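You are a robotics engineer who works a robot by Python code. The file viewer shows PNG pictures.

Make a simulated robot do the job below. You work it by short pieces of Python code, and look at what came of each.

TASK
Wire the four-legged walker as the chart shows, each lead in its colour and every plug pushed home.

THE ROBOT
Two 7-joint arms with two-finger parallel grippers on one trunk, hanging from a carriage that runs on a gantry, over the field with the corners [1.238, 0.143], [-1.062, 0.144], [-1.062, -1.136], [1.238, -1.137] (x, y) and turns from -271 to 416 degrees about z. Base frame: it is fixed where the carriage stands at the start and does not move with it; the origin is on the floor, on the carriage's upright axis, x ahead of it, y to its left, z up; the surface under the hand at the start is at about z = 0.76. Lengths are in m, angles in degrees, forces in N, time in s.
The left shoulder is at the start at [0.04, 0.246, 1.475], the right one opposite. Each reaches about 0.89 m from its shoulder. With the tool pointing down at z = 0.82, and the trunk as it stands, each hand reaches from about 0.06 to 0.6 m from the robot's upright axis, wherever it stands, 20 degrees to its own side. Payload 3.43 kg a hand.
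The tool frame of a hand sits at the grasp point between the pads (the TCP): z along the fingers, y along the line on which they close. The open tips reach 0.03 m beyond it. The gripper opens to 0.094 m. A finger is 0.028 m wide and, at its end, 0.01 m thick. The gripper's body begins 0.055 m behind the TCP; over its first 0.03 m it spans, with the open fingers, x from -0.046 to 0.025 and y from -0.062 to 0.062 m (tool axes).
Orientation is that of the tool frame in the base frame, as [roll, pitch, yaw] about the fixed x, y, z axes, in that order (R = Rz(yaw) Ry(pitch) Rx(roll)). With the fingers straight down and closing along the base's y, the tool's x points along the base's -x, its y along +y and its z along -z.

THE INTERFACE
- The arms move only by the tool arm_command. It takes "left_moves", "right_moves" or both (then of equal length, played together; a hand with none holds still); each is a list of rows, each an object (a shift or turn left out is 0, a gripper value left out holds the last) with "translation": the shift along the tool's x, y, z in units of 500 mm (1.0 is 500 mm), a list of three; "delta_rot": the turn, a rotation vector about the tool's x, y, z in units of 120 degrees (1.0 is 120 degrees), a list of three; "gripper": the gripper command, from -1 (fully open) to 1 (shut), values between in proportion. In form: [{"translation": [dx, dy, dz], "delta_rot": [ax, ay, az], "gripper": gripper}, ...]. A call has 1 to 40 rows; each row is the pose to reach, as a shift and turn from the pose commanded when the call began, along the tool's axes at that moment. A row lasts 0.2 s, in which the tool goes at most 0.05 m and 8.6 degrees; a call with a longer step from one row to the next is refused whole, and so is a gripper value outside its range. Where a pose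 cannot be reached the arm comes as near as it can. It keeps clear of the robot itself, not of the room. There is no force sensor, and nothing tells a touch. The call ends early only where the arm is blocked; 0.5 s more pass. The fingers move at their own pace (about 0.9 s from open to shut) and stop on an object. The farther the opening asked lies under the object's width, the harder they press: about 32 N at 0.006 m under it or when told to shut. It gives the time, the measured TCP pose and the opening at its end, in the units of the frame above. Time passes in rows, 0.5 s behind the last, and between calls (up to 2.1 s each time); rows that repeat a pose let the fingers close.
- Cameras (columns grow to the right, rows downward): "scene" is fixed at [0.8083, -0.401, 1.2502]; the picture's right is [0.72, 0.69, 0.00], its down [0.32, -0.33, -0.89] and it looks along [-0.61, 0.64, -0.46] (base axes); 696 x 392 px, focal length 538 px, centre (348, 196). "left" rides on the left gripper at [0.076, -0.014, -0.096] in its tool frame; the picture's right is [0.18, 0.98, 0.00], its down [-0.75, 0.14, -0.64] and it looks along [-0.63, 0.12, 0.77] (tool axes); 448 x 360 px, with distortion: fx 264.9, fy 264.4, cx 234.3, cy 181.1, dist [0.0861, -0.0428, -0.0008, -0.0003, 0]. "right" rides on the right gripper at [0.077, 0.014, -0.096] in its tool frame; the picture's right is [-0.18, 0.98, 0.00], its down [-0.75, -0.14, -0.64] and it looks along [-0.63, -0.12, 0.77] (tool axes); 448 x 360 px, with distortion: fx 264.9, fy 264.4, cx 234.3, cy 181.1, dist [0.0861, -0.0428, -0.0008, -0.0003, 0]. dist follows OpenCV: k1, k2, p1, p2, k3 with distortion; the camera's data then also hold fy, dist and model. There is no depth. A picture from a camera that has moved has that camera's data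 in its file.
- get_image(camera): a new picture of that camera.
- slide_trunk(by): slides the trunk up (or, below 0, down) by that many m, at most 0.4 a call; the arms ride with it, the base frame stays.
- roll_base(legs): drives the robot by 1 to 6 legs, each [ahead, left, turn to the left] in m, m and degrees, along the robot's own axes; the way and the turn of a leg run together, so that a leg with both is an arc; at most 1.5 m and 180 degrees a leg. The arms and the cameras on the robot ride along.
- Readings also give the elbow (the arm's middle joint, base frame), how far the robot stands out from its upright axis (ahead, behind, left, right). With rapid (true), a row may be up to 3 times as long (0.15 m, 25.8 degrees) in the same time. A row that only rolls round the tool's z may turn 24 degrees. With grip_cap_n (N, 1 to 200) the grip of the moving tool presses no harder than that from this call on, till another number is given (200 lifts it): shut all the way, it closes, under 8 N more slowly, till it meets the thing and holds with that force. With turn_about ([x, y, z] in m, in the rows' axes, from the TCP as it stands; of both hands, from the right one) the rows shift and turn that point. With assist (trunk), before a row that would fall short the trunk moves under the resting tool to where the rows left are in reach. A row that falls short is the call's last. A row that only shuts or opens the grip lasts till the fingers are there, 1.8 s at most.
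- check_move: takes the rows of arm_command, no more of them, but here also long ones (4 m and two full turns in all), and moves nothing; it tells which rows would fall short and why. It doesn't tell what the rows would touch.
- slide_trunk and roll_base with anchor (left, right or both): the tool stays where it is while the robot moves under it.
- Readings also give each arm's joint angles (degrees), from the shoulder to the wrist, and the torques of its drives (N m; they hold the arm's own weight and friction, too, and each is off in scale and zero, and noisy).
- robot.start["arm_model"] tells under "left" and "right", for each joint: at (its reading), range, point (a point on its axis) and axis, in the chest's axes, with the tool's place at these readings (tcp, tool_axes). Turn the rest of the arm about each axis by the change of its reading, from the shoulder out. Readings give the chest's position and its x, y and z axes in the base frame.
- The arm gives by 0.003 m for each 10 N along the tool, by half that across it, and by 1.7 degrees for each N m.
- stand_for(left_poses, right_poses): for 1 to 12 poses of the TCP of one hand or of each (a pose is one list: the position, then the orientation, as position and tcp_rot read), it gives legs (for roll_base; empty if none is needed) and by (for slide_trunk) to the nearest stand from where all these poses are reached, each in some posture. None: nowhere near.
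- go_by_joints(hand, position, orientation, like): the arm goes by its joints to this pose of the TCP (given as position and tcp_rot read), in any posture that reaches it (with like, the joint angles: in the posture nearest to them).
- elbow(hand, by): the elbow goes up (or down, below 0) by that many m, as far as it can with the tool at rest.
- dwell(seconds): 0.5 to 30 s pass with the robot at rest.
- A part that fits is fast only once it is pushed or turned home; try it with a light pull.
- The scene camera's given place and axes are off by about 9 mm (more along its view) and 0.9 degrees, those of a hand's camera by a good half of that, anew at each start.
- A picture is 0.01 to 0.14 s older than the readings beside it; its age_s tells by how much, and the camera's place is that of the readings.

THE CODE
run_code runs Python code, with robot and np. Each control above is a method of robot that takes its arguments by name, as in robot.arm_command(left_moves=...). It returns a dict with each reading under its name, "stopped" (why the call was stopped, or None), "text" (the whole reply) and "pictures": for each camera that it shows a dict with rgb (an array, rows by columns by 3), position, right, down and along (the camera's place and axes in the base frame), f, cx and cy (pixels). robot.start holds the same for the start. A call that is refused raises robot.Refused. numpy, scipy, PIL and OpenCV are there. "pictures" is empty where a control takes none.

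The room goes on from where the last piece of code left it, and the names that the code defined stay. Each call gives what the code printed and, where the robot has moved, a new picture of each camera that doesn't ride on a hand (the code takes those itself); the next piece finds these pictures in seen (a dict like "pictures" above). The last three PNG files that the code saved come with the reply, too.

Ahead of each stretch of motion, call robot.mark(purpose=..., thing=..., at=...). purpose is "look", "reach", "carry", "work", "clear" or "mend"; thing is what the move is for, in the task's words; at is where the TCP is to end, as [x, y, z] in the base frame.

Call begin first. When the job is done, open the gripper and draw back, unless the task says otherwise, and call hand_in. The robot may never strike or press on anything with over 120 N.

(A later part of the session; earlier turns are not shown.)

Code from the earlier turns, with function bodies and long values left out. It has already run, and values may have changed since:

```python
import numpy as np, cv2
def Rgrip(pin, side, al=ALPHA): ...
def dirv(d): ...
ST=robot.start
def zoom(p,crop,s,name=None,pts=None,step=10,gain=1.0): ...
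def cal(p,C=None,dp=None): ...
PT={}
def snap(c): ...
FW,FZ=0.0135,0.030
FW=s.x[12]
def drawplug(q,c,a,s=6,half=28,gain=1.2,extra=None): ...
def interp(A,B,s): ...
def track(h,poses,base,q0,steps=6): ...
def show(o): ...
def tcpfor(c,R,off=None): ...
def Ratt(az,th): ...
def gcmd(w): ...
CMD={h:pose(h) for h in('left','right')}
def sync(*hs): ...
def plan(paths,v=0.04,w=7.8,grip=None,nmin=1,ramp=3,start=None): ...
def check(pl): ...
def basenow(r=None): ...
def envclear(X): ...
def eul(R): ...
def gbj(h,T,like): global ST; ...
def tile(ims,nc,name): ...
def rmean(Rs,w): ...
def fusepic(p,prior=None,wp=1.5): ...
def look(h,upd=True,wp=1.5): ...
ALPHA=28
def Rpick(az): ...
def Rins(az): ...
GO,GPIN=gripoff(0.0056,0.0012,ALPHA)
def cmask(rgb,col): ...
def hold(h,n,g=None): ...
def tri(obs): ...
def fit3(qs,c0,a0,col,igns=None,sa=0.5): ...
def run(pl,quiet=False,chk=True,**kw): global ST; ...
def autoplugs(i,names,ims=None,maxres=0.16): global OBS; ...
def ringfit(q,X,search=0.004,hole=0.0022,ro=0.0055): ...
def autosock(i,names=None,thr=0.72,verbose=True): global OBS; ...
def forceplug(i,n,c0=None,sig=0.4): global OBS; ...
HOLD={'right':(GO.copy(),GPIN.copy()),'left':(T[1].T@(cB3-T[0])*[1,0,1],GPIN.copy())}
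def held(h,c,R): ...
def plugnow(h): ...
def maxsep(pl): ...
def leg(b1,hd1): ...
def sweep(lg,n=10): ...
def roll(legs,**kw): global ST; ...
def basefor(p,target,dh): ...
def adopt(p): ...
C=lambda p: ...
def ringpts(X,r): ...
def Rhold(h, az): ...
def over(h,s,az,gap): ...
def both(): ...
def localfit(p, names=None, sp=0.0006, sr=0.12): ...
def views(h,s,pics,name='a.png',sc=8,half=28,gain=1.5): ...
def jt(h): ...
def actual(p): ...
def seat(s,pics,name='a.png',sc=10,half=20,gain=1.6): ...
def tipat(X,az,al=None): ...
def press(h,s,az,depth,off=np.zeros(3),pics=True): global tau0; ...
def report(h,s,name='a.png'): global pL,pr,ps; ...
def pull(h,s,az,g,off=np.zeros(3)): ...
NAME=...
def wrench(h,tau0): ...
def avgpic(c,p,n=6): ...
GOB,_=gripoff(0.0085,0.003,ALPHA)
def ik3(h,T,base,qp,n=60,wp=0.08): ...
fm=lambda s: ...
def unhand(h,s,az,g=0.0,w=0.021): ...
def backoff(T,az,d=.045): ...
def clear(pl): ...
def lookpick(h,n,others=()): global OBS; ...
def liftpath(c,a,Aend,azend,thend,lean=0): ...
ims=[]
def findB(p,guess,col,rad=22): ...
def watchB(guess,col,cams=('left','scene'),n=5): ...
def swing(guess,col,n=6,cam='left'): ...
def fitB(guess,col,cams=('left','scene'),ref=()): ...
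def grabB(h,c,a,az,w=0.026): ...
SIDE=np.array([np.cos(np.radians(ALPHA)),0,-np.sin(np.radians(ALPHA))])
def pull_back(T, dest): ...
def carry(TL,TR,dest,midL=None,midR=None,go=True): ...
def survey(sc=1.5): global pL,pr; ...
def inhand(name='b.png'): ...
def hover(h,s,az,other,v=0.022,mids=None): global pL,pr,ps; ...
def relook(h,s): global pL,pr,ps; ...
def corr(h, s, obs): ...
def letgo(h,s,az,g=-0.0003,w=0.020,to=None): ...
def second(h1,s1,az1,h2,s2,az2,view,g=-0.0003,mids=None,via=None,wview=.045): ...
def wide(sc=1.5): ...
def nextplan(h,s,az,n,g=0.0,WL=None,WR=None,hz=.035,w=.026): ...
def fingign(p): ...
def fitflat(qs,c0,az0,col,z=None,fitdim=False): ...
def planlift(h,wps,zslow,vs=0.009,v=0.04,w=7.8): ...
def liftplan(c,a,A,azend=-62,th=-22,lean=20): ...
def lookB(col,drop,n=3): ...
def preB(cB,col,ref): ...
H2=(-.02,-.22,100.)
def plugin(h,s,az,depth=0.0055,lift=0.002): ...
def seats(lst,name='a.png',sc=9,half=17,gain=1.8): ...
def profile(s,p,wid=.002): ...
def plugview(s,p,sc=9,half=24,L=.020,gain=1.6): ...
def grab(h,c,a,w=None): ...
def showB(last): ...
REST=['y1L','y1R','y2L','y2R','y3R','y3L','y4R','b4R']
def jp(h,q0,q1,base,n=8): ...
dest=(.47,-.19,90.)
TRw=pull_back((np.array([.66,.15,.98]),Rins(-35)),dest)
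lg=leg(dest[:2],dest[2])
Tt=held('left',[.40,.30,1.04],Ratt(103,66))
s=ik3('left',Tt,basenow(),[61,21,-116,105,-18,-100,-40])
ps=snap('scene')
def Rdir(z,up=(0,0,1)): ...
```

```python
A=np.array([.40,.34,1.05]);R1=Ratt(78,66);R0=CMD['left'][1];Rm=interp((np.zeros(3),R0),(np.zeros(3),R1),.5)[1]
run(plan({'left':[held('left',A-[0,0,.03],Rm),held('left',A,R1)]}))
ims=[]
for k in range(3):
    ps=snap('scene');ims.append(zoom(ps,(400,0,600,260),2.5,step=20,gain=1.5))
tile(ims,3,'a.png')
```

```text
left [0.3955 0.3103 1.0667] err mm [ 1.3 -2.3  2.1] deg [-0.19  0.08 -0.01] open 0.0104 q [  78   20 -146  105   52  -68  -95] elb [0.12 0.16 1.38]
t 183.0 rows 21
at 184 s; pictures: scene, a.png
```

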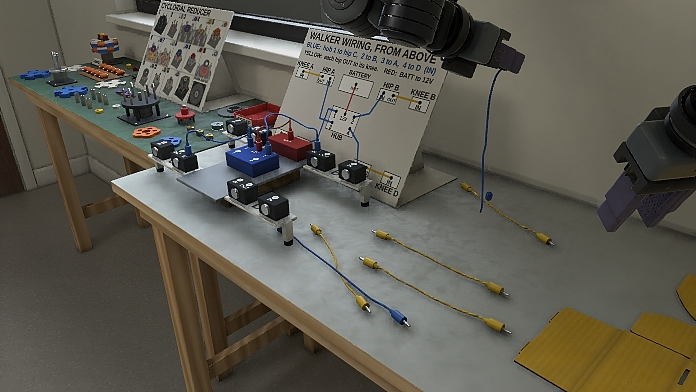

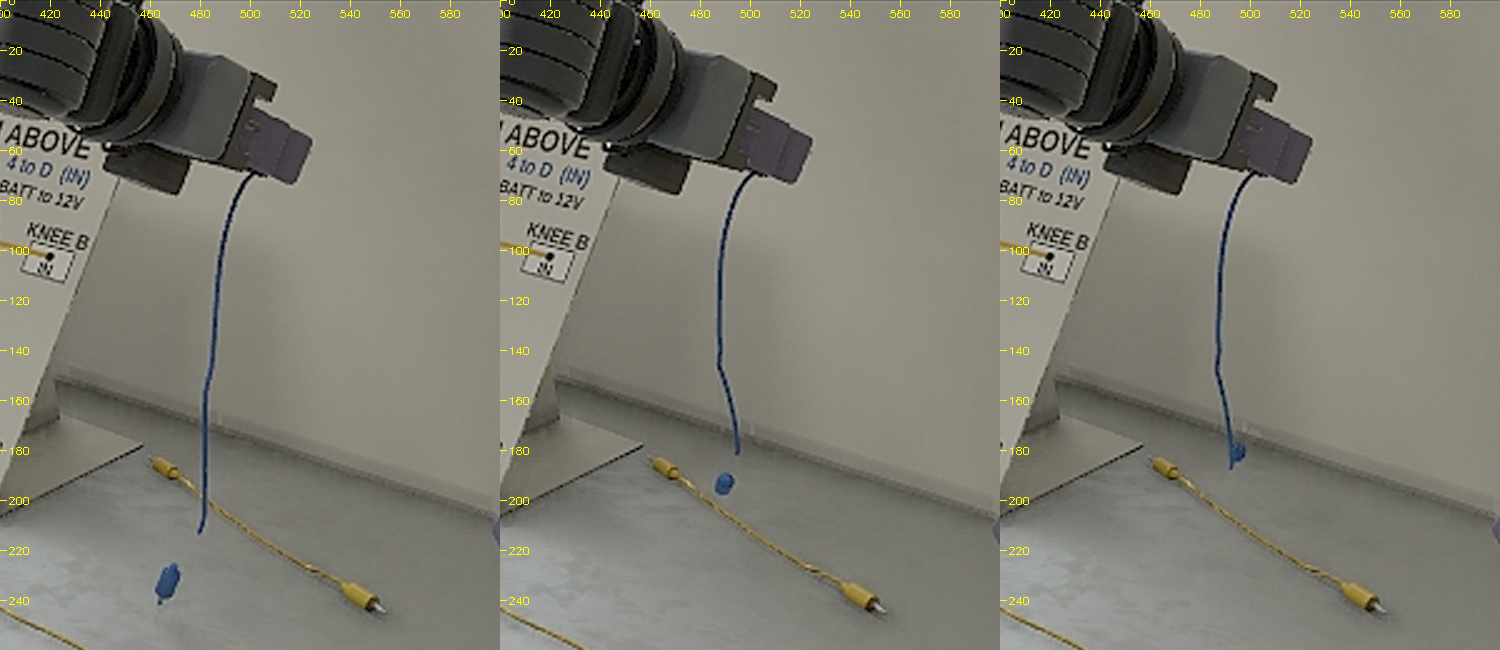

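```python
A=np.array([.42,.27,1.035]);R2=Ratt(205,-14)
W=[held('left',[.41,.32,1.02],Rm),held('left',A-[0,0,.045],R2)]
pl=plan({'left':W});n=len(pl['left']);T=W[-1]
pl['left']+=[T+(None,)]*4+[(T[0]+[0,0,z],T[1],None) for z in np.cumsum([.002,.005,.007,.007,.007,.007,.006,.003,.001])]
print(len(pl['left']),clear(pl));run(pl)
ims=[]
for k in range(3):
    ps=snap('scene');ims.append(zoom(ps,(400,0,600,260),2.5,step=20,gain=1.5))
tile(ims,3,'a.png');pL=look('left');pr=look('right');wide()
```

```text
35 {'left': {}}
left [0.4134 0.2643 1.0659] err mm [ 2.1 -1.7  0.8] deg [-0.13  0.27 -0.1 ] open 0.0104 q [   6   -8  -20  104   17 -104  -61] elb [ 0.28 -0.09  1.14]
t 193.6 rows 35
at 194 s; pictures: scene, a.png, c.png
```

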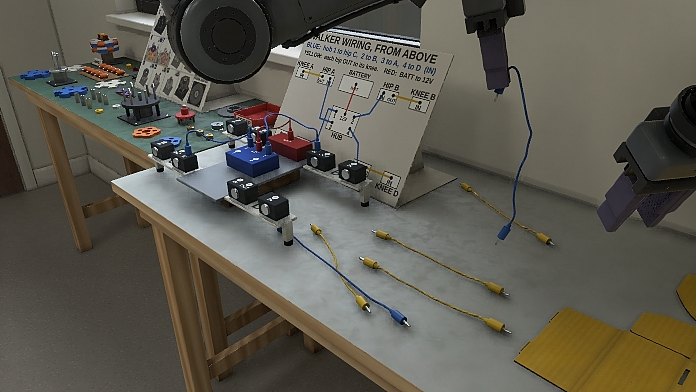

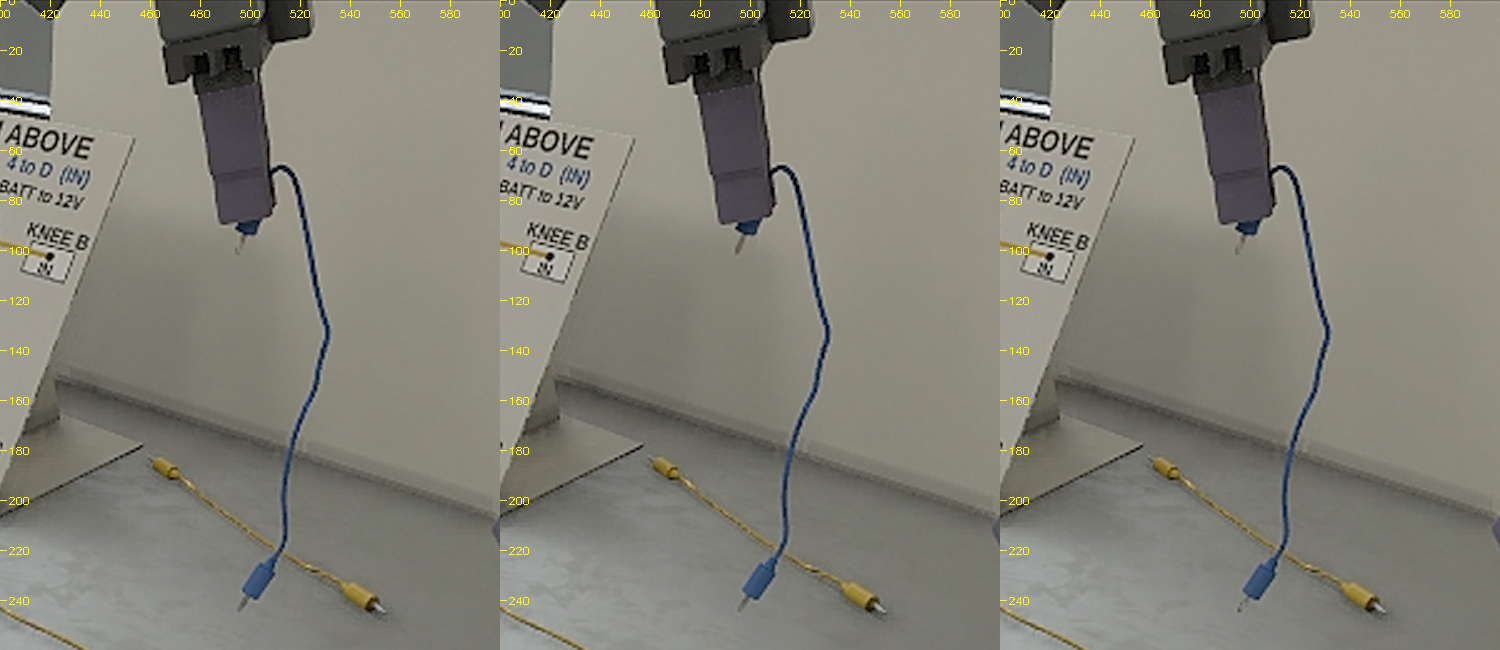

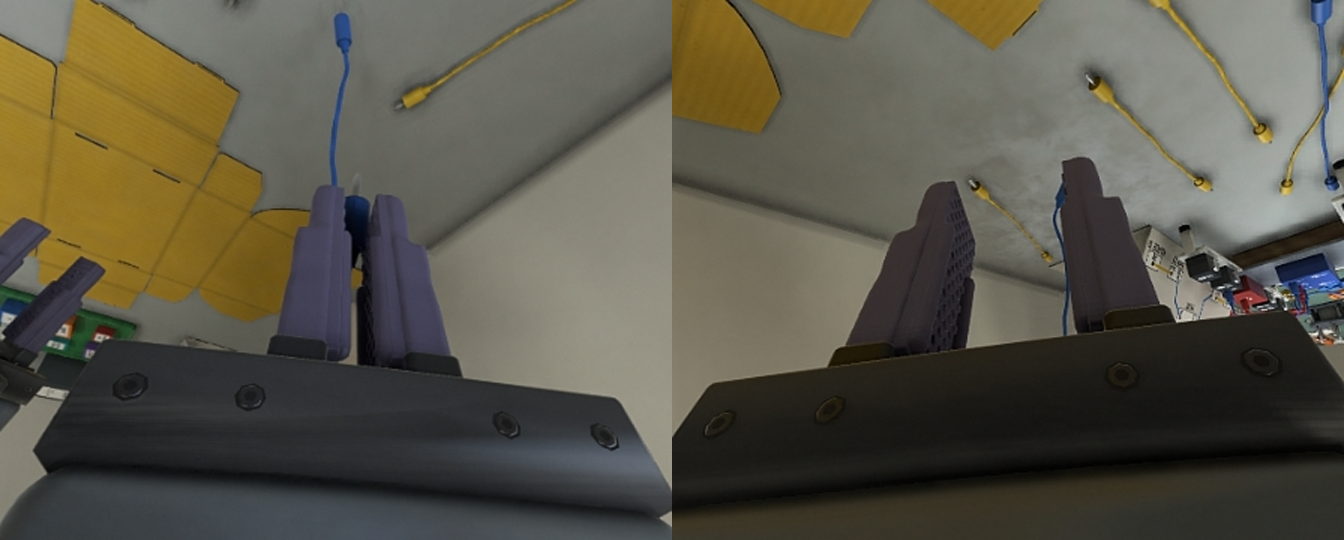

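```python
pLa=avgpic('left',pL);psa=avgpic('scene',snap('scene'));qs=[cal(pLa),cal(psa)]
c0=tri([(qs[0],229,21),(qs[1],503.5,232)]);tip=tri([(qs[0],228,5),(qs[1],496,243)]);print(c0,tip)
a0=np.array([-.35,-.25,-.9]);cB,aB=fit3(qs,c0,a0/np.linalg.norm(a0),'b',sa=.3);print(cB,aB,'tip z',cB[2]+aB[2]*.023)
t,R=CMD['left'];fin=[np.array([[FW,s*.0155,-.01],[FW,s*.0155,FZ],[-FW,s*.0155,FZ],[-FW,s*.0155,-.01]])@R.T+t for s in(-1,1)]
tile([drawplug(qs[0],cB,aB,8,22,gain=1.5),drawplug(qs[1],cB,aB,8,22,gain=1.5),drawplug(qs[0],plugnow('left'),R@GPIN,8,22,gain=1.5),drawplug(qs[1],plugnow('left'),R@GPIN,8,22,gain=1.8,extra=fin)],4,'a.png')
```

```text
[0.4535682  0.27242294 0.81016124] [0.44745529 0.26549736 0.79080045]
[0.45381477 0.27144957 0.80953608] [-0.26347782 -0.35983718 -0.89504002] tip z 0.7889501639867844
at 194 s; pictures: a.png
```

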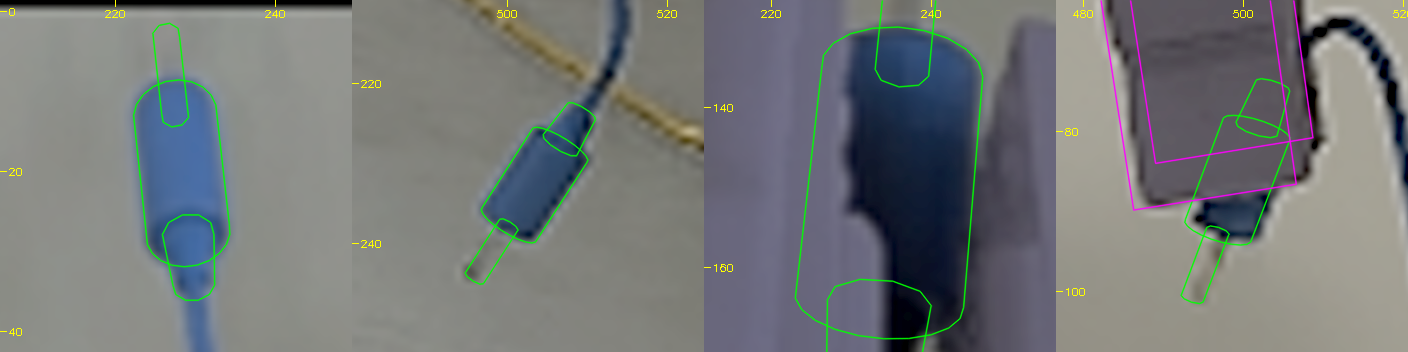

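```python
HOLD['left']=(GOB+SIDE*.0014,GPIN.copy())
azR=338;RB=Rgrip(aB,dirv(azR),ALPHA);sd=RB@SIDE;print(np.round(RB,2),sd)
pre=tcpfor(cB+sd*.04,RB,GOB);sync('right');look('right',wp=0)
pl=plan({'right':[(pre[0]+sd*.04+[0,0,.03],pre[1]),pre]},v=.035);print(clear(pl));check({'right':pl['right']+[tcpfor(cB,RB,GOB)+(None,)]});show(track('right',[pre],basenow(),ST['right_joint angles']))
robot.mark(purpose='reach',thing='blue lead, free plug',at=tcpfor(cB,RB,GOB)[0].tolist())
run(pl)
pr=look('right');pL=look('left');ps=snap('scene');autoplugs(pr['id'],REST)
qs=[cal(pr),cal(pL),cal(ps)];cB,aB=fit3(qs,cB,aB,'b',sa=.1);print(np.round(cB,4),np.round(aB,3));tile([drawplug(q,cB,aB,8,26,gain=1.5) for q in qs],3,'a.png');wide()
```

```text
[[ 0.67 -0.34 -0.66]
 [-0.54 -0.83 -0.12]
 [-0.51  0.43 -0.74]] [ 0.9037684  -0.41651131 -0.09859523]
{'right': {'table': 0.033}}
every row is in reach
    [ 44  12 -85  36 -46  22  45] err 0.000 marg 33 end 33 elb [0.75 0.09 1.23]
right [0.5119 0.2572 0.8296] err mm [-1.1  0.1  1.7] deg [-0.18  0.17  0.06] open 0.0364 q [  49   14 -102   43  -32   28   61] elb [0.77 0.1  1.24]
t 196.4 rows 10
y1R 189 res 0.37 [ 4.7 -0. ] -18.7 False
y2L 189 res 0.24 [-1.4 -0.2] 184.8 False
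y3L 189 res 0.28 [-0.3 -0.2] 182.9 False
[0.4551 0.2694 0.8103] [-0.274 -0.374 -0.886]
at 196 s; pictures: scene, a.png, c.png
```

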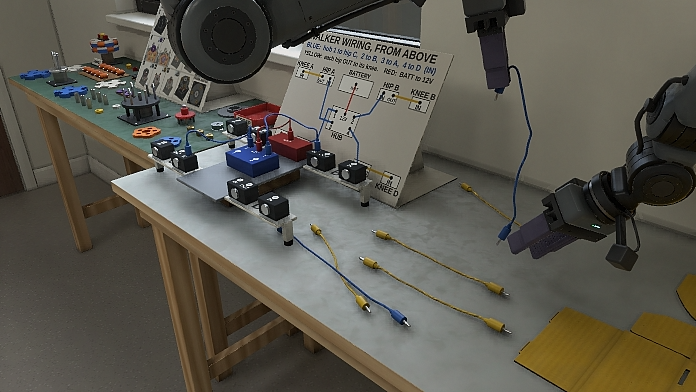

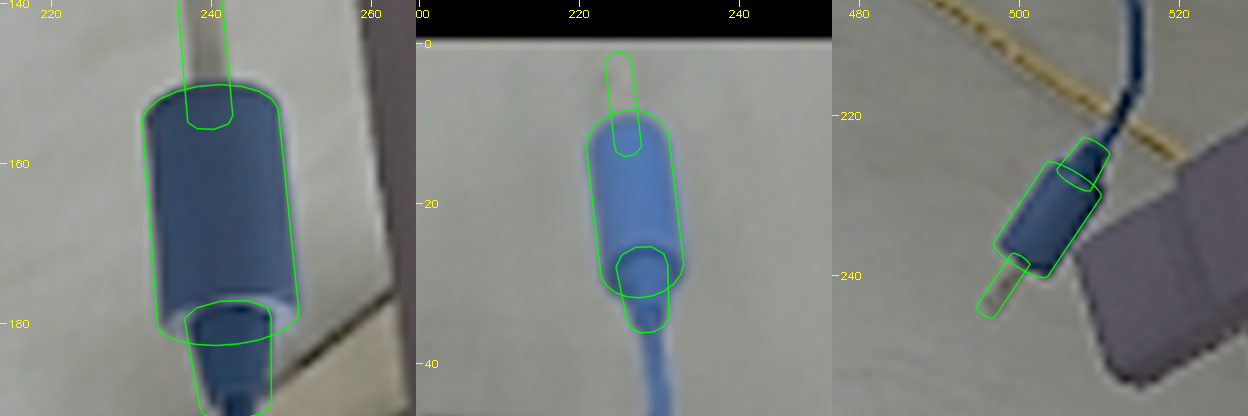

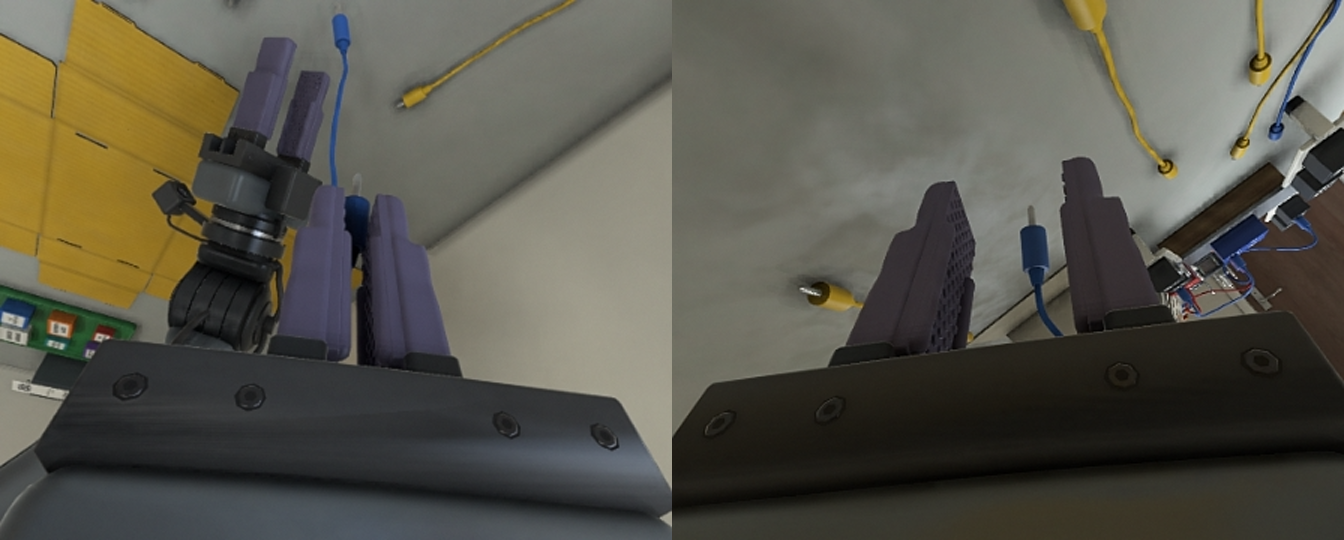

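```python
p=grabB('right',cB,aB,azR,w=.036)
pL=look('left');zoom(pL,(120,0,270,170),5,'b.png',step=20,gain=1.4)
```

```text
right [0.4793 0.271  0.8325] err mm [ 0.9 -1.1  0.1] deg [-0.01 -0.22  0.14] open 0.011 q [  49    6 -104   33  -33   32   62] elb [0.72 0.11 1.24]
t 198.6 rows 7
at 199 s; pictures: scene, a.png, b.png
```

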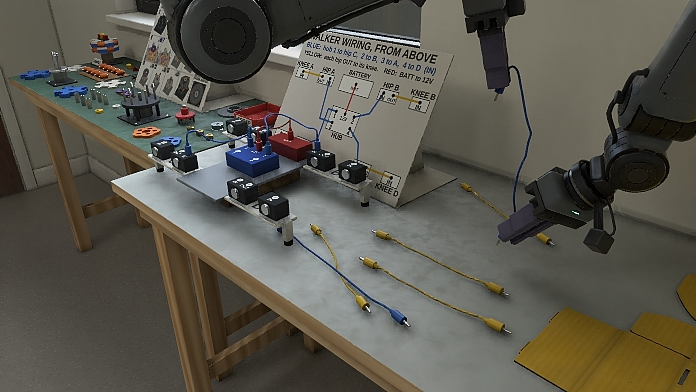

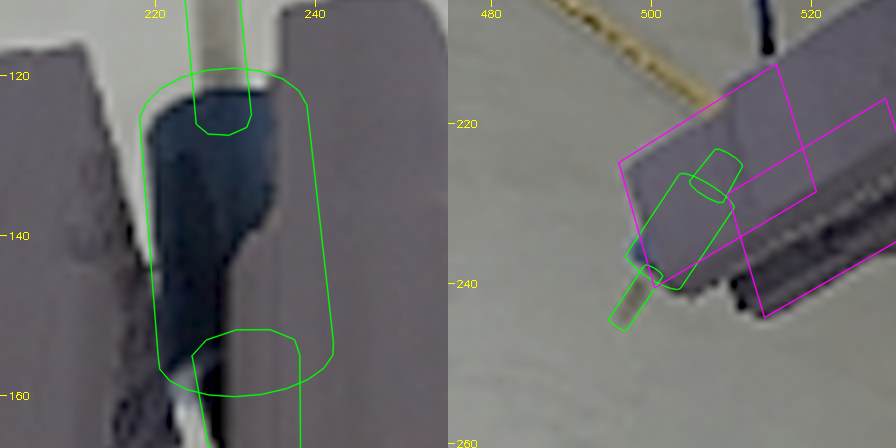

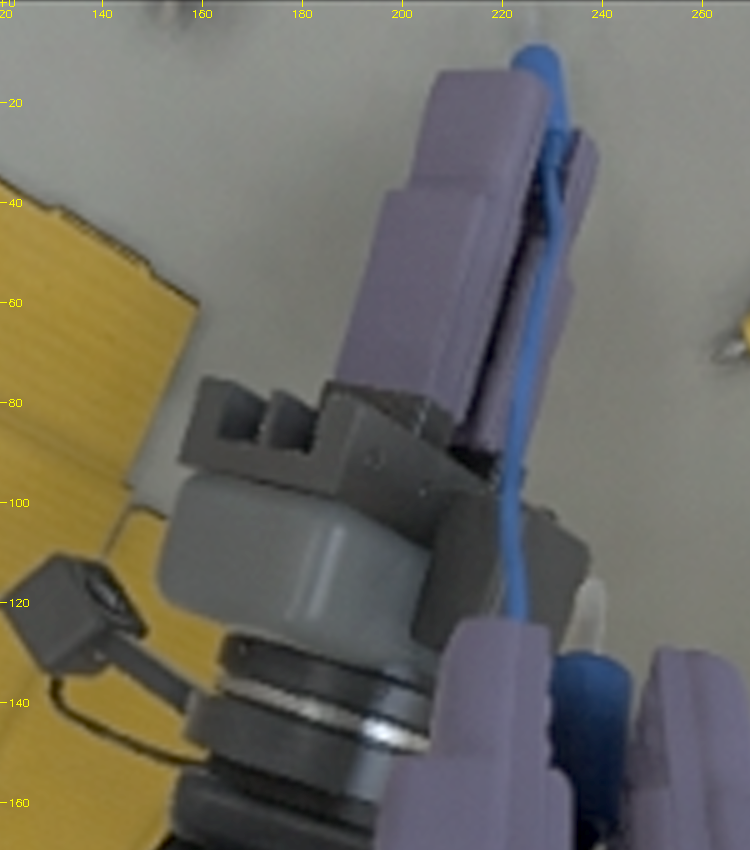

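```python
HOLD['right']=(GOB-SIDE*.0015-GPIN*.0008,GPIN.copy())
def hookinfo(pl):
    out=[]
    for i in range(len(pl['left'])):
        S={h:(pl[h][i][0]+pl[h][i][1]@HOLD[h][0],pl[h][i][1]) for h in pl};row=[]
        lo=min(S,key=lambda h:S[h][0][2]);hi='left' if lo=='right' else 'right';v=S[hi][0]-S[lo][0];R=S[lo][1]
        out.append((lo[0],int(-(v@(R@SIDE))*1000),int(v@R[:,1]*1000),int(-(v@(R@GPIN))*1000),int(np.linalg.norm(v)*1000)))
    print('low hand, other plug (away, lateral, above, dist):',out)
TL=pull_back(held('left',PT['Ai']+[0,-.005,.125],Rhold('left',215)),H2);TR=pull_back(held('right',PT['h3']+[.015,0,.125],Rhold('right',290)),H2)
WL=[held('left',[.375,.30,.98],Ratt(222,-20)),held('left',[.385,.31,.955],Rins(215)),TL]
cR=plugnow('right');Rn=CMD['right'][1]
p1=plan({'left':WL[:1],'right':[held('right',cR+[.003,-.003,.012],interp((cR,Rn),(cR,Rins(325)),.3)[1])]},v=.025,w=6,ramp=2)
p2=plan({'left':WL[1:],'right':[held('right',[.47,.245,.88],Rins(310)),TR]},v=.025,w=6,ramp=2,start={h:p1[h][-1][:2] for h in p1})
pl={h:p1[h]+p2[h] for h in p1};hookinfo(pl);print(clear(pl))
check({h:pl[h]+[(pl[h][-1][0]-[0,0,z],pl[h][-1][1],None) for z in(.04,.08,.12)] for h in pl});show(track('left',WL+[(TL[0]-[0,0,.12],TL[1])],basenow(),ST['left_joint angles']))
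```

```text
low hand, other plug (away, lateral, above, dist): [('r', 54, 109, 187, 224), ('r', 62, 97, 179, 213), ('r', 73, 82, 166, 200), ('r', 85, 69, 153, 189), ('r', 94, 60, 143, 182), ('r', 97, 57, 140, 180), ('r', 97, 54, 137, 177), ('r', 96, 46, 130, 168), ('r', 96, 37, 118, 157), ('r', 97, 30, 105, 147), ('r', 100, 26, 91, 138), ('r', 103, 23, 75, 130), ('r', 106, 23, 59, 124), ('r', 109, 23, 44, 120), ('r', 114, 25, 29, 120), ('r', 119, 27, 14, 123), ('r', 123, 30, 3, 127), ('l', -1, -129, 0, 129)]
{'left': {}, 'right': {'table': 0.038}}
left hand would fall short: row 4, 5, 6, 7, 8, 9, 10, 11, 12, 13, 14, 15, 16, 17, 18, 19, 20, 21 (row 4: the arm would meet the robot's body; short by 0.019 m and 5.0 degrees; another posture of the arm reaches the last pose; with assist the robot looks for a place from which the rows are in reach)
    [  2 -15  -8  99  27 -88 -68] err 0.000 marg 8 end 8 elb [ 0.31 -0.11  1.15]
    [  3 -20  14  93 -35 -80 -35] err 0.003 marg 0 end 2 elb [ 0.33 -0.1   1.15]
    [ 17   8 -17  83 -71 -55  24] err 0.000 marg 5 end 13 elb [ 0.19 -0.02  1.16]
    [ 24  15 -42  63 -44 -32  16] err 0.000 marg 19 end 38 elb [0.15 0.01 1.18]
at 199 s; pictures: scene
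```

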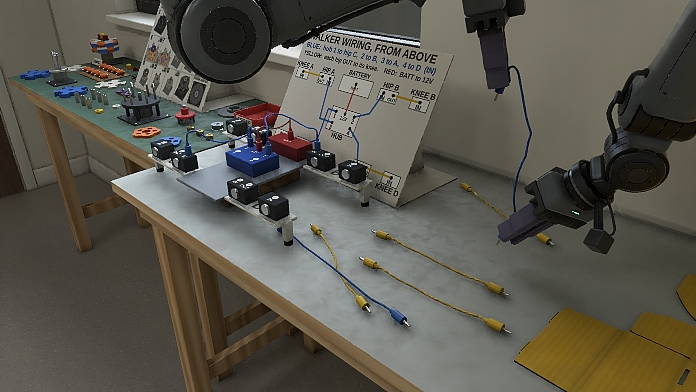

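```python
def twostage(WL1,WL2,WR1,WR2):
    p1=plan({'left':WL1,'right':WR1},v=.025,w=6.5,ramp=2);p2=plan({'left':WL2,'right':WR2},v=.025,w=6.5,ramp=2,start={h:p1[h][-1][:2] for h in p1});return {h:p1[h]+p2[h] for h in p1}
WR1=[held('right',cR+[.003,-.003,.012],interp((cR,Rn),(cR,Rins(325)),.3)[1])];WR2=[held('right',[.47,.245,.88],Rins(310)),TR]
opts={}
for k,(WL1,WL2) in enumerate([([held('left',[.365,.27,.985],Ratt(240,-8))],[held('left',[.37,.28,.955],Ratt(250,-24)),TL]),
  ([held('left',[.38,.27,1.0],Ratt(225,-4)),held('left',[.36,.27,.97],Ratt(255,-18))],[held('left',[.37,.28,.955],Ratt(245,-28)),TL]),
  ([held('left',[.35,.26,.975],Ratt(250,-14))],[held('left',[.36,.27,.955],Ratt(250,-30)),TL])]):
    pl=twostage(WL1,WL2,WR1,WR2);opts[k]=pl;print(k,len(pl['left']))
    check({h:pl[h]+[(pl[h][-1][0]-[0,0,z],pl[h][-1][1],None) for z in(.04,.08,.12)] for h in pl});show(track('left',WL1+WL2,basenow(),ST['left_joint angles']))
```

```text
0 20
left hand would fall short: row 13 (row 13: the arm would meet the robot's body; short by 0.004 m and 3.0 degrees; another posture of the arm reaches the last pose; with assist the robot looks for a place from which the rows are in reach)
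    [  7   1 -27 100  32 -99 -35] err 0.000 marg 12 end 16 elb [ 0.23 -0.08  1.14]
    [ -6  -3 -18 104  12 -75 -16] err 0.000 marg 17 end 19 elb [ 0.25 -0.16  1.13]
    [ 14  -2  -5  83 -71 -65  12] err 0.000 marg 12 end 12 elb [ 0.23 -0.04  1.15]
1 23
every row is in reach
    [  10    1  -28   98   26 -105  -43] err 0.000 marg 10 end 10 elb [ 0.23 -0.06  1.14]
    [ -1   1 -26 104  33 -84 -23] err 0.000 marg 13 end 23 elb [ 0.23 -0.13  1.13]
    [ -7   1 -14 105 -14 -70   2] err 0.000 marg 18 end 23 elb [ 0.22 -0.16  1.13]
    [ 22  15 -29  84 -67 -46  33] err 0.000 marg 16 end 16 elb [ 0.15 -0.    1.18]
2 21
every row is in reach
    [  0   2 -26 105  37 -90 -31] err 0.000 marg 13 end 24 elb [ 0.22 -0.12  1.13]
    [-10   3 -17 108  -4 -67   1] err 0.000 marg 17 end 26 elb [ 0.21 -0.18  1.13]
    [ 22  15 -29  84 -67 -46  33] err 0.000 marg 16 end 16 elb [0.15 0.   1.18]
at 199 s; pictures: scene
```

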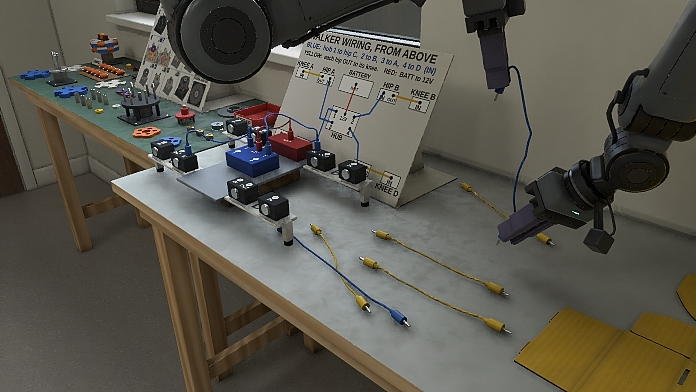

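```python
pl=opts[2];hookinfo(pl)
robot.mark(purpose='carry',thing='blue lead to hip A IN and hub 3',at=over('left','Ai',215,0)[0].tolist())
run(pl)
def both_held(): return all(0.009<ST[h+'_opening']<0.0125 for h in('left','right'))
print(both_held());ps=snap('scene');zoom(ps,(380,0,620,200),4,'a.png',step=20,gain=1.5)
```

```text
low hand, other plug (away, lateral, above, dist): [('r', 53, 112, 187, 225), ('r', 58, 110, 180, 219), ('r', 65, 106, 170, 211), ('r', 72, 104, 160, 204), ('r', 79, 102, 150, 198), ('r', 86, 100, 140, 193), ('r', 93, 100, 130, 189), ('r', 99, 100, 122, 187), ('r', 101, 100, 120, 186), ('r', 99, 97, 117, 182), ('r', 95, 87, 110, 170), ('r', 91, 75, 100, 155), ('r', 87, 62, 91, 140), ('r', 85, 50, 83, 129), ('r', 86, 41, 72, 120), ('r', 90, 34, 59, 113), ('r', 96, 30, 44, 110), ('r', 104, 28, 29, 112), ('r', 114, 28, 14, 118), ('r', 122, 30, 3, 126), ('l', -1, -129, 0, 129)]
left [0.4112 0.2992 0.9856] err mm [-2.  -1.3 -0.2] deg [ 0.09 -0.4   0.18] open 0.0104 q [ 24  18 -33  84 -66 -43  35] elb [0.13 0.   1.18]
right [0.4841 0.1712 0.9818] err mm [-0.8  0.3 -3.3] deg [ 0.41 -0.02 -0.02] open 0.011 q [ 32  26 -78 109 -44 -75 114] elb [0.83 0.03 1.21]
t 204.8 rows 21
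True
at 205 s; pictures: scene, a.png
```

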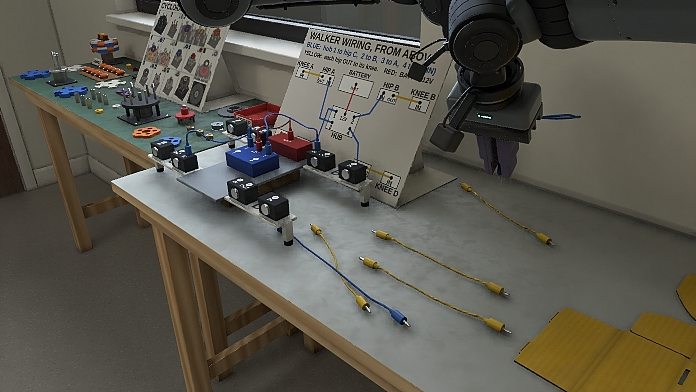

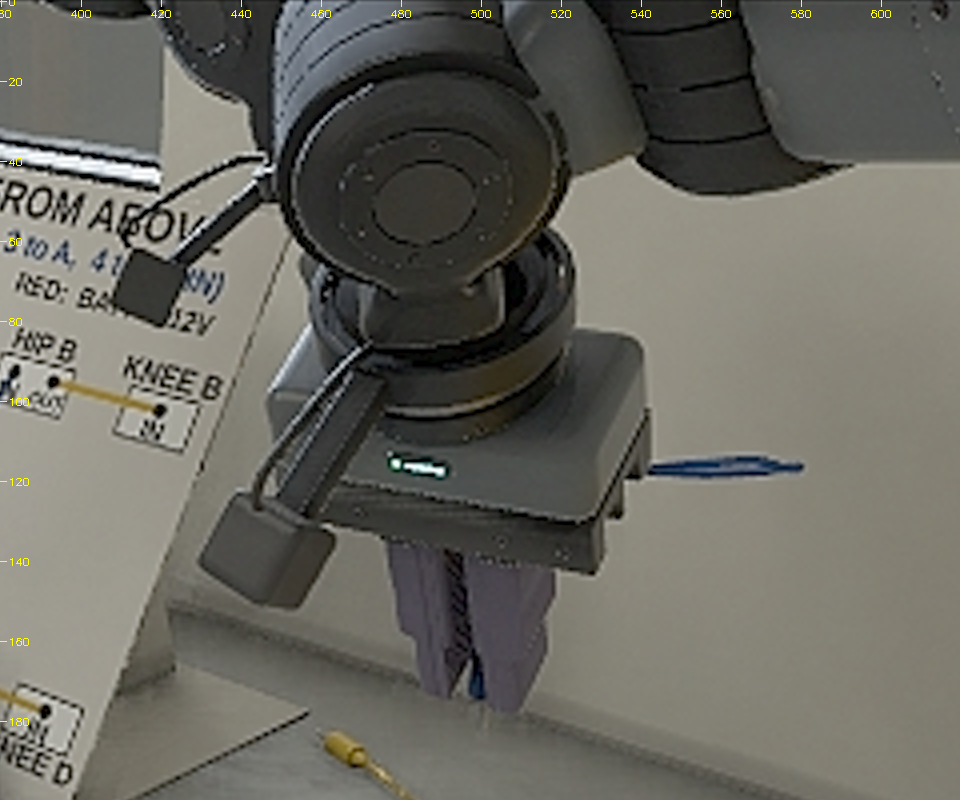

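```python
lg=leg(H2[:2],H2[2]);print(sweep(lg));roll([lg]);survey();print(both_held());inhand()
```

```text
{'table': 0.197, 'walker': 0.121, 'chart': 0.08, 'wall': 0.186, 'cam': 0.274}
base [-1.47000e-02 -2.15500e-01  1.47210e+00  9.91835e+01] None t 208.0
196 {'kB': ([0.8, -0.7], 0.82)}
left n 1 shift mm [-0.2  0.5 -0.2] deg [0.02 0.02 0.04] rms px 0.01
197 {'kA': ([-0.1, 0.3], 0.85), 'Ao': ([-0.2, 0.5], 0.88), 'Ai': ([-0.2, 0.6], 0.9), 'Bo': ([-0.3, 1.7], 0.89)}
right n 4 shift mm [ 0.3 -1.1  0.1] deg [-0.03  0.09 -0.16] rms px 0.05
True
at 208 s; pictures: scene, c.png, b.png
```

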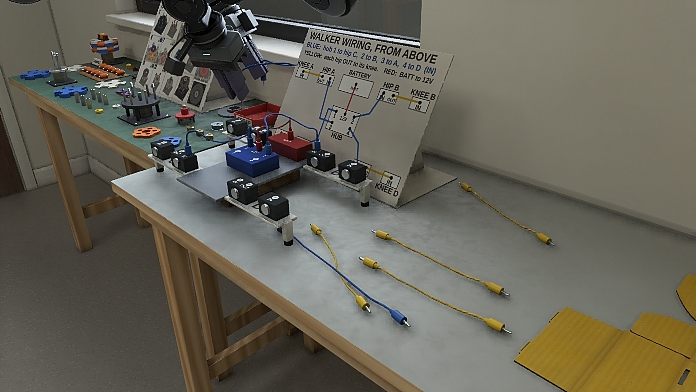

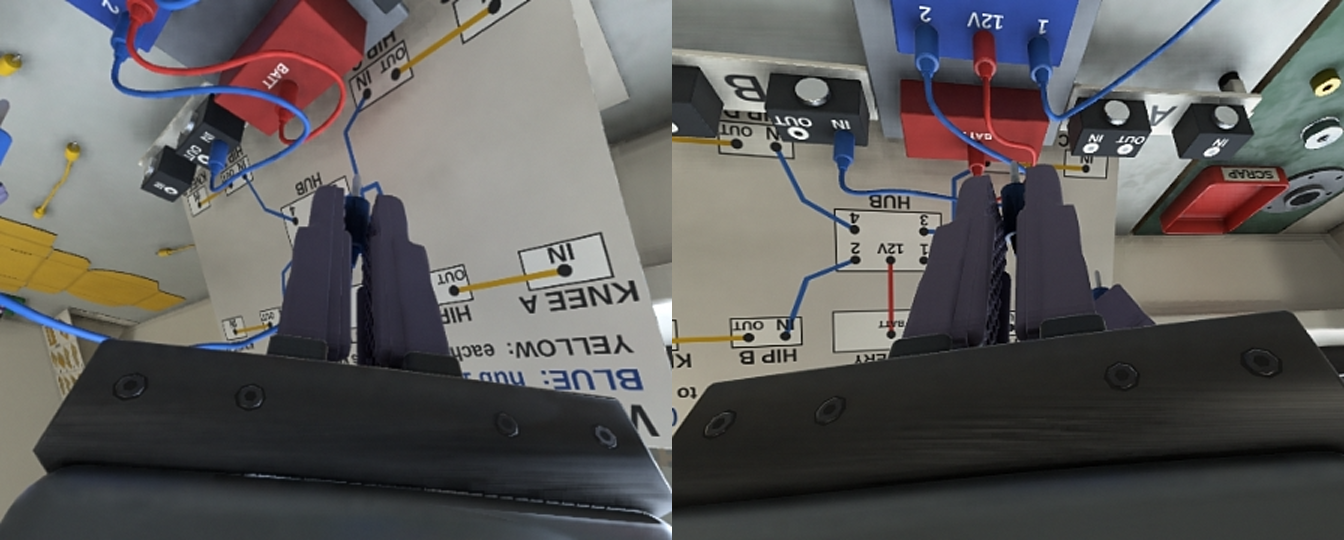

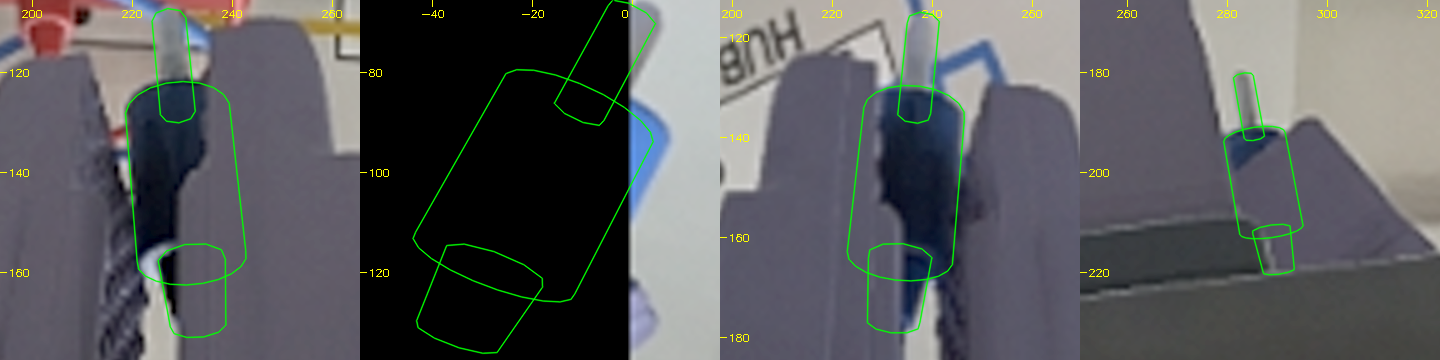

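```python
hover('left','Ai',215,held('right',[-.066,.15,.905],Rhold('right',282)),mids=[held('left',PT['Ai']+[-.003,-.003,.08],Rhold('left',215))]);wide()
```

```text
0.148 {'left': {'table': 0.099, 'walker': 0.024, 'chart': 0.055}, 'right': {'walker': 0.067}}
left [-0.1603  0.2594  0.8863] err mm [-2.8  1.5 -1. ] deg [ 0.01 -0.48 -0.34] open 0.0104 q [ 22  17 -38  68 -48 -35  18] elb [-0.37 -0.08  1.18]
right [-0.0621  0.1334  0.9303] err mm [-0.1  2.1 -0.8] deg [0.1  0.02 0.4 ] open 0.011 q [ 36  23 -91 100 -30 -74 116] elb [0.29 0.07 1.21]
t 209.7 rows 7
left n 1 shift mm [-1.   0.4 -0.2] deg [0.01 0.03 0.  ] rms px 0.02
right n 5 shift mm [-0.8 -0.7  0.1] deg [0.06 0.1  0.05] rms px 0.05
tip-socket mm [-2.2  0.9  2.8]
at 210 s; pictures: scene, a.png, c.png
```

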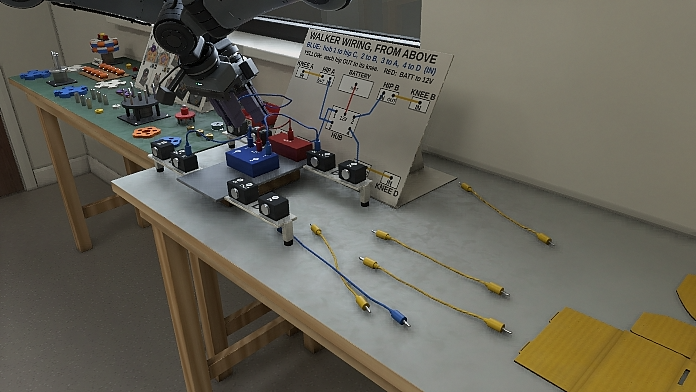

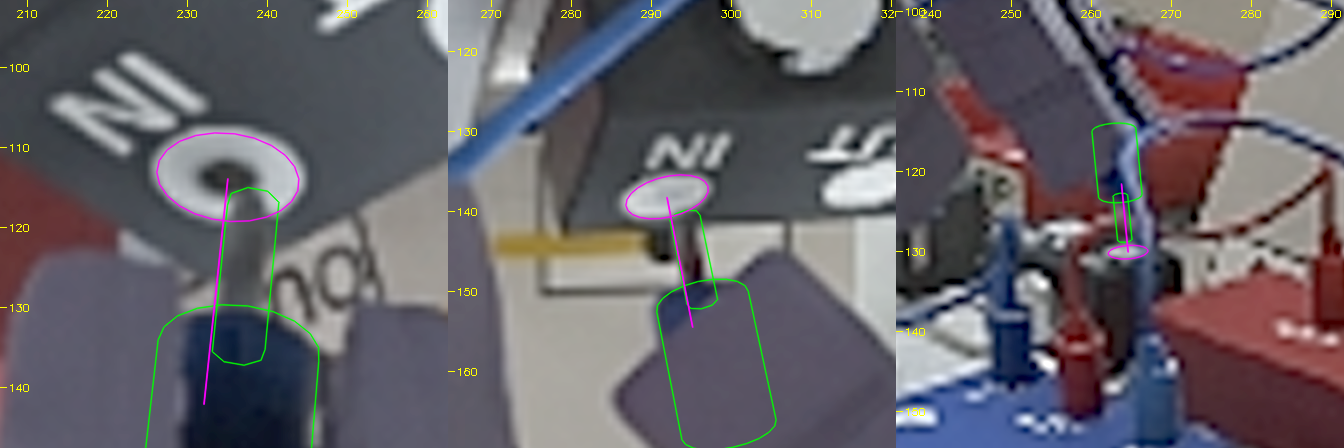

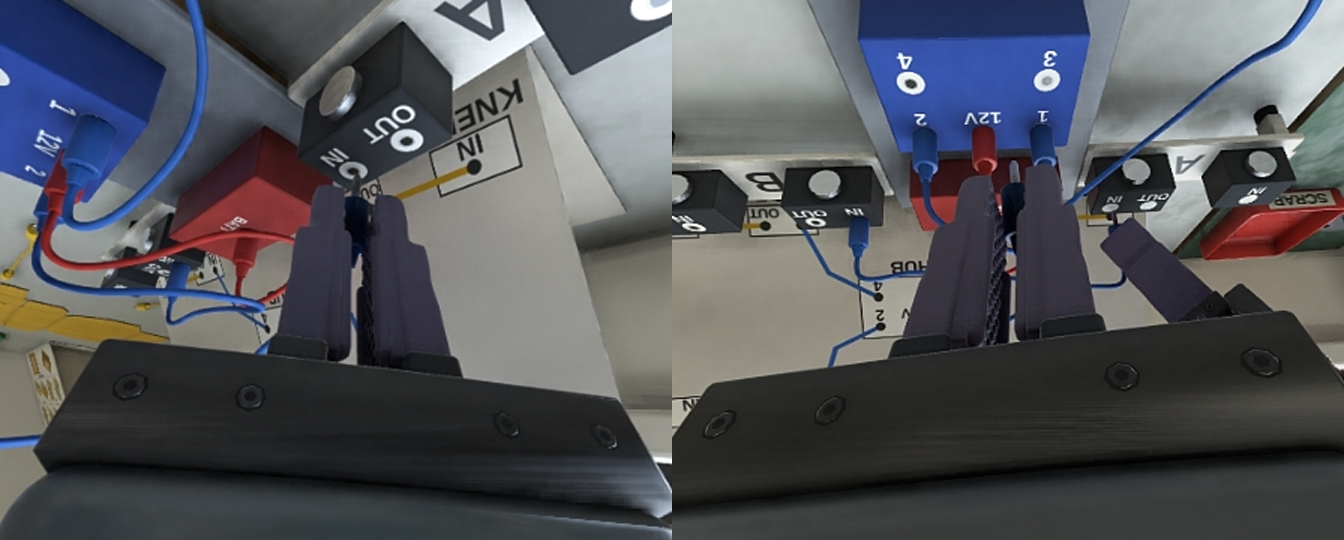

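```python
corr('left','Ai',[(pL,-0.2,None),(pr,-0.5,None)])
plugin('left','Ai',215,0.006)
```

```text
plug shift mm [ 0.4  0.2 -0.1]
left [-0.1566  0.2572  0.8707] err mm [ 1.3 -0.4  6.3] deg [0.27 0.07 0.14] open 0.0104 q [ 22  16 -39  66 -45 -34  15] elb [-0.36 -0.08  1.17]
t 211.6 rows 8
force [  2.5   3.1 -11.2] dtau [-3.35 -0.26 -1.68 -3.05  0.11 -0.46 -0.03]
left n 1 shift mm [-0.4  0.1 -0.2] deg [-0.    0.01  0.  ] rms px 0.01
right n 4 shift mm [-0.2 -0.6 -0.2] deg [-0.01  0.06 -0.05] rms px 0.05
face above top mm [-0.2 -0.4  0.4]
left [-0.1563  0.2571  0.871 ] err mm [ 1.6 -0.5 -1.8] deg [0.15 0.71 0.38] open 0.0102 q [ 22  16 -39  66 -45 -34  16] elb [-0.36 -0.08  1.17]
t 212.2 rows 2
force [ 0.9 -4.   6.8] dtau [ 0.75 -2.12 -0.09  2.03 -0.84  0.6   0.03]
left n 1 shift mm [-1.   0.5 -0.2] deg [0.01 0.02 0.  ] rms px 0.02
right n 4 shift mm [ 0.2 -0.1  0.1] deg [ 0.02  0.05 -0.09] rms px 0.04
face above top mm [-0.2 -0.7  0.5]
at 212 s; pictures: scene, a.png
```

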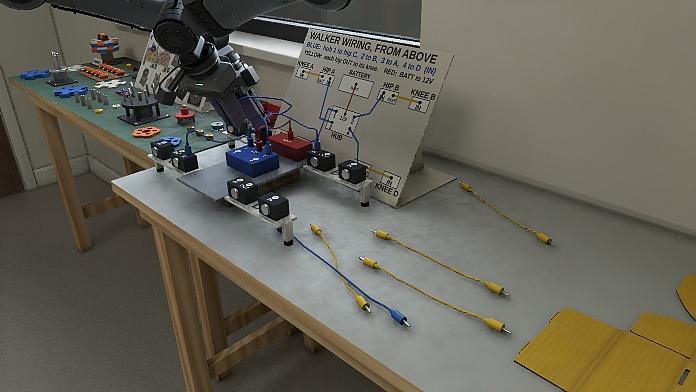

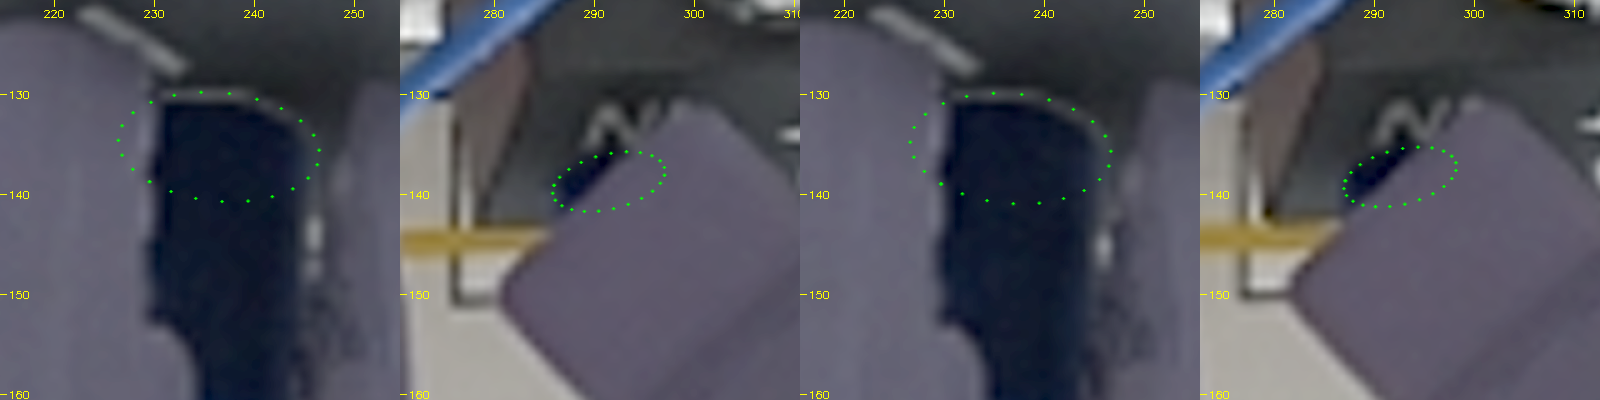

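```python
def repress(h,s,az,depth=0.0095):
    robot.mark(purpose='work',thing='press plug home in '+NAME[s],at=over(h,s,az,0)[0].tolist())
    run({h:[over(h,s,az,g)+(None,) for g in(-.002,-.006,-depth)]});report(h,s)
repress('left','Ai',215);profile('Ai',avgpic('left',pL),.001)
```

```text
left [-0.157   0.2574  0.8705] err mm [ 0.9 -0.2  9.6] deg [ 0.17 -0.25 -0.1 ] open 0.0103 q [ 22  16 -39  65 -45 -33  15] elb [-0.36 -0.08  1.17]
t 213.2 rows 3
force [  4.7   8.5 -21.8] dtau [-4.63 -0.76 -2.24 -5.76  0.85 -0.8  -0.02]
left n 1 shift mm [-0.4  0.7  0.3] deg [ 0.02  0.01 -0.  ] rms px 0.02
right n 3 shift mm [ 0.3 -0.5 -0. ] deg [-0.02  0.04 -0.1 ] rms px 0.05
face above top mm [-0.2 -0.3  0.1]
Ai left el 32 G [5, 5, 5, 5, 5, 5, 5, 3, 3, 11, 20, 20, 15, 13, 14, 15, 16, 16, 17]
at 213 s; pictures: scene, a.png
```

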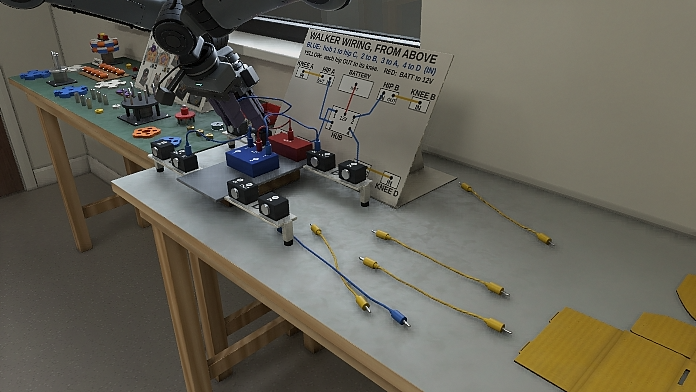

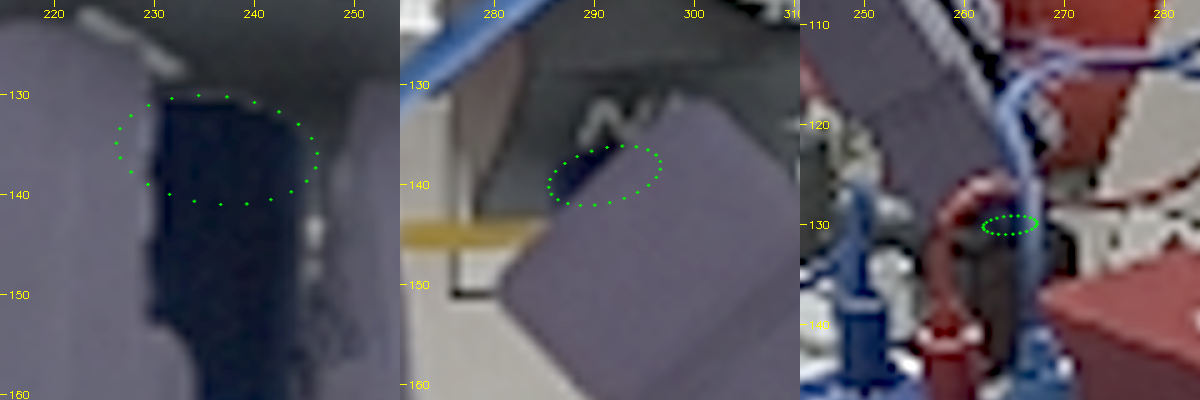

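```python
second('left','Ai',215,'right','h3',288,tipat(PT['h3']+dirv(205)*.10+[0,0,.075],208),g=0.0005,via=[(np.array([-.195,.215,.94]),Rins(212))]);wide()
```

```text
{'left': {'table': 0.086, 'walker': 0.011, 'chart': 0.05}, 'right': {'table': 0.099, 'walker': 0.023}}
left [-0.1887  0.1062  0.947 ] err mm [3.8 1.3 1.6] deg [-0.09  0.18 -0.1 ] open 0.0454 q [  2  34 -32 106 -59 -38  30] elb [-0.45 -0.21  1.18]
right [-0.0782  0.1383  0.8874] err mm [2.1 1.1 0.8] deg [ 0.15 -0.14 -0.29] open 0.011 q [  41   18 -101   91  -22  -65  114] elb [0.26 0.09 1.22]
t 217.1 rows 13
left n 3 shift mm [0.2 0.6 0.1] deg [0.08 0.01 0.03] rms px 0.03
right n 2 shift mm [ 1.2 -0.1  0.7] deg [ 0.01 -0.06 -0.2 ] rms px 0.03
tip-socket mm [2.3 0.5 5.1]
at 217 s; pictures: scene, a.png, c.png
```

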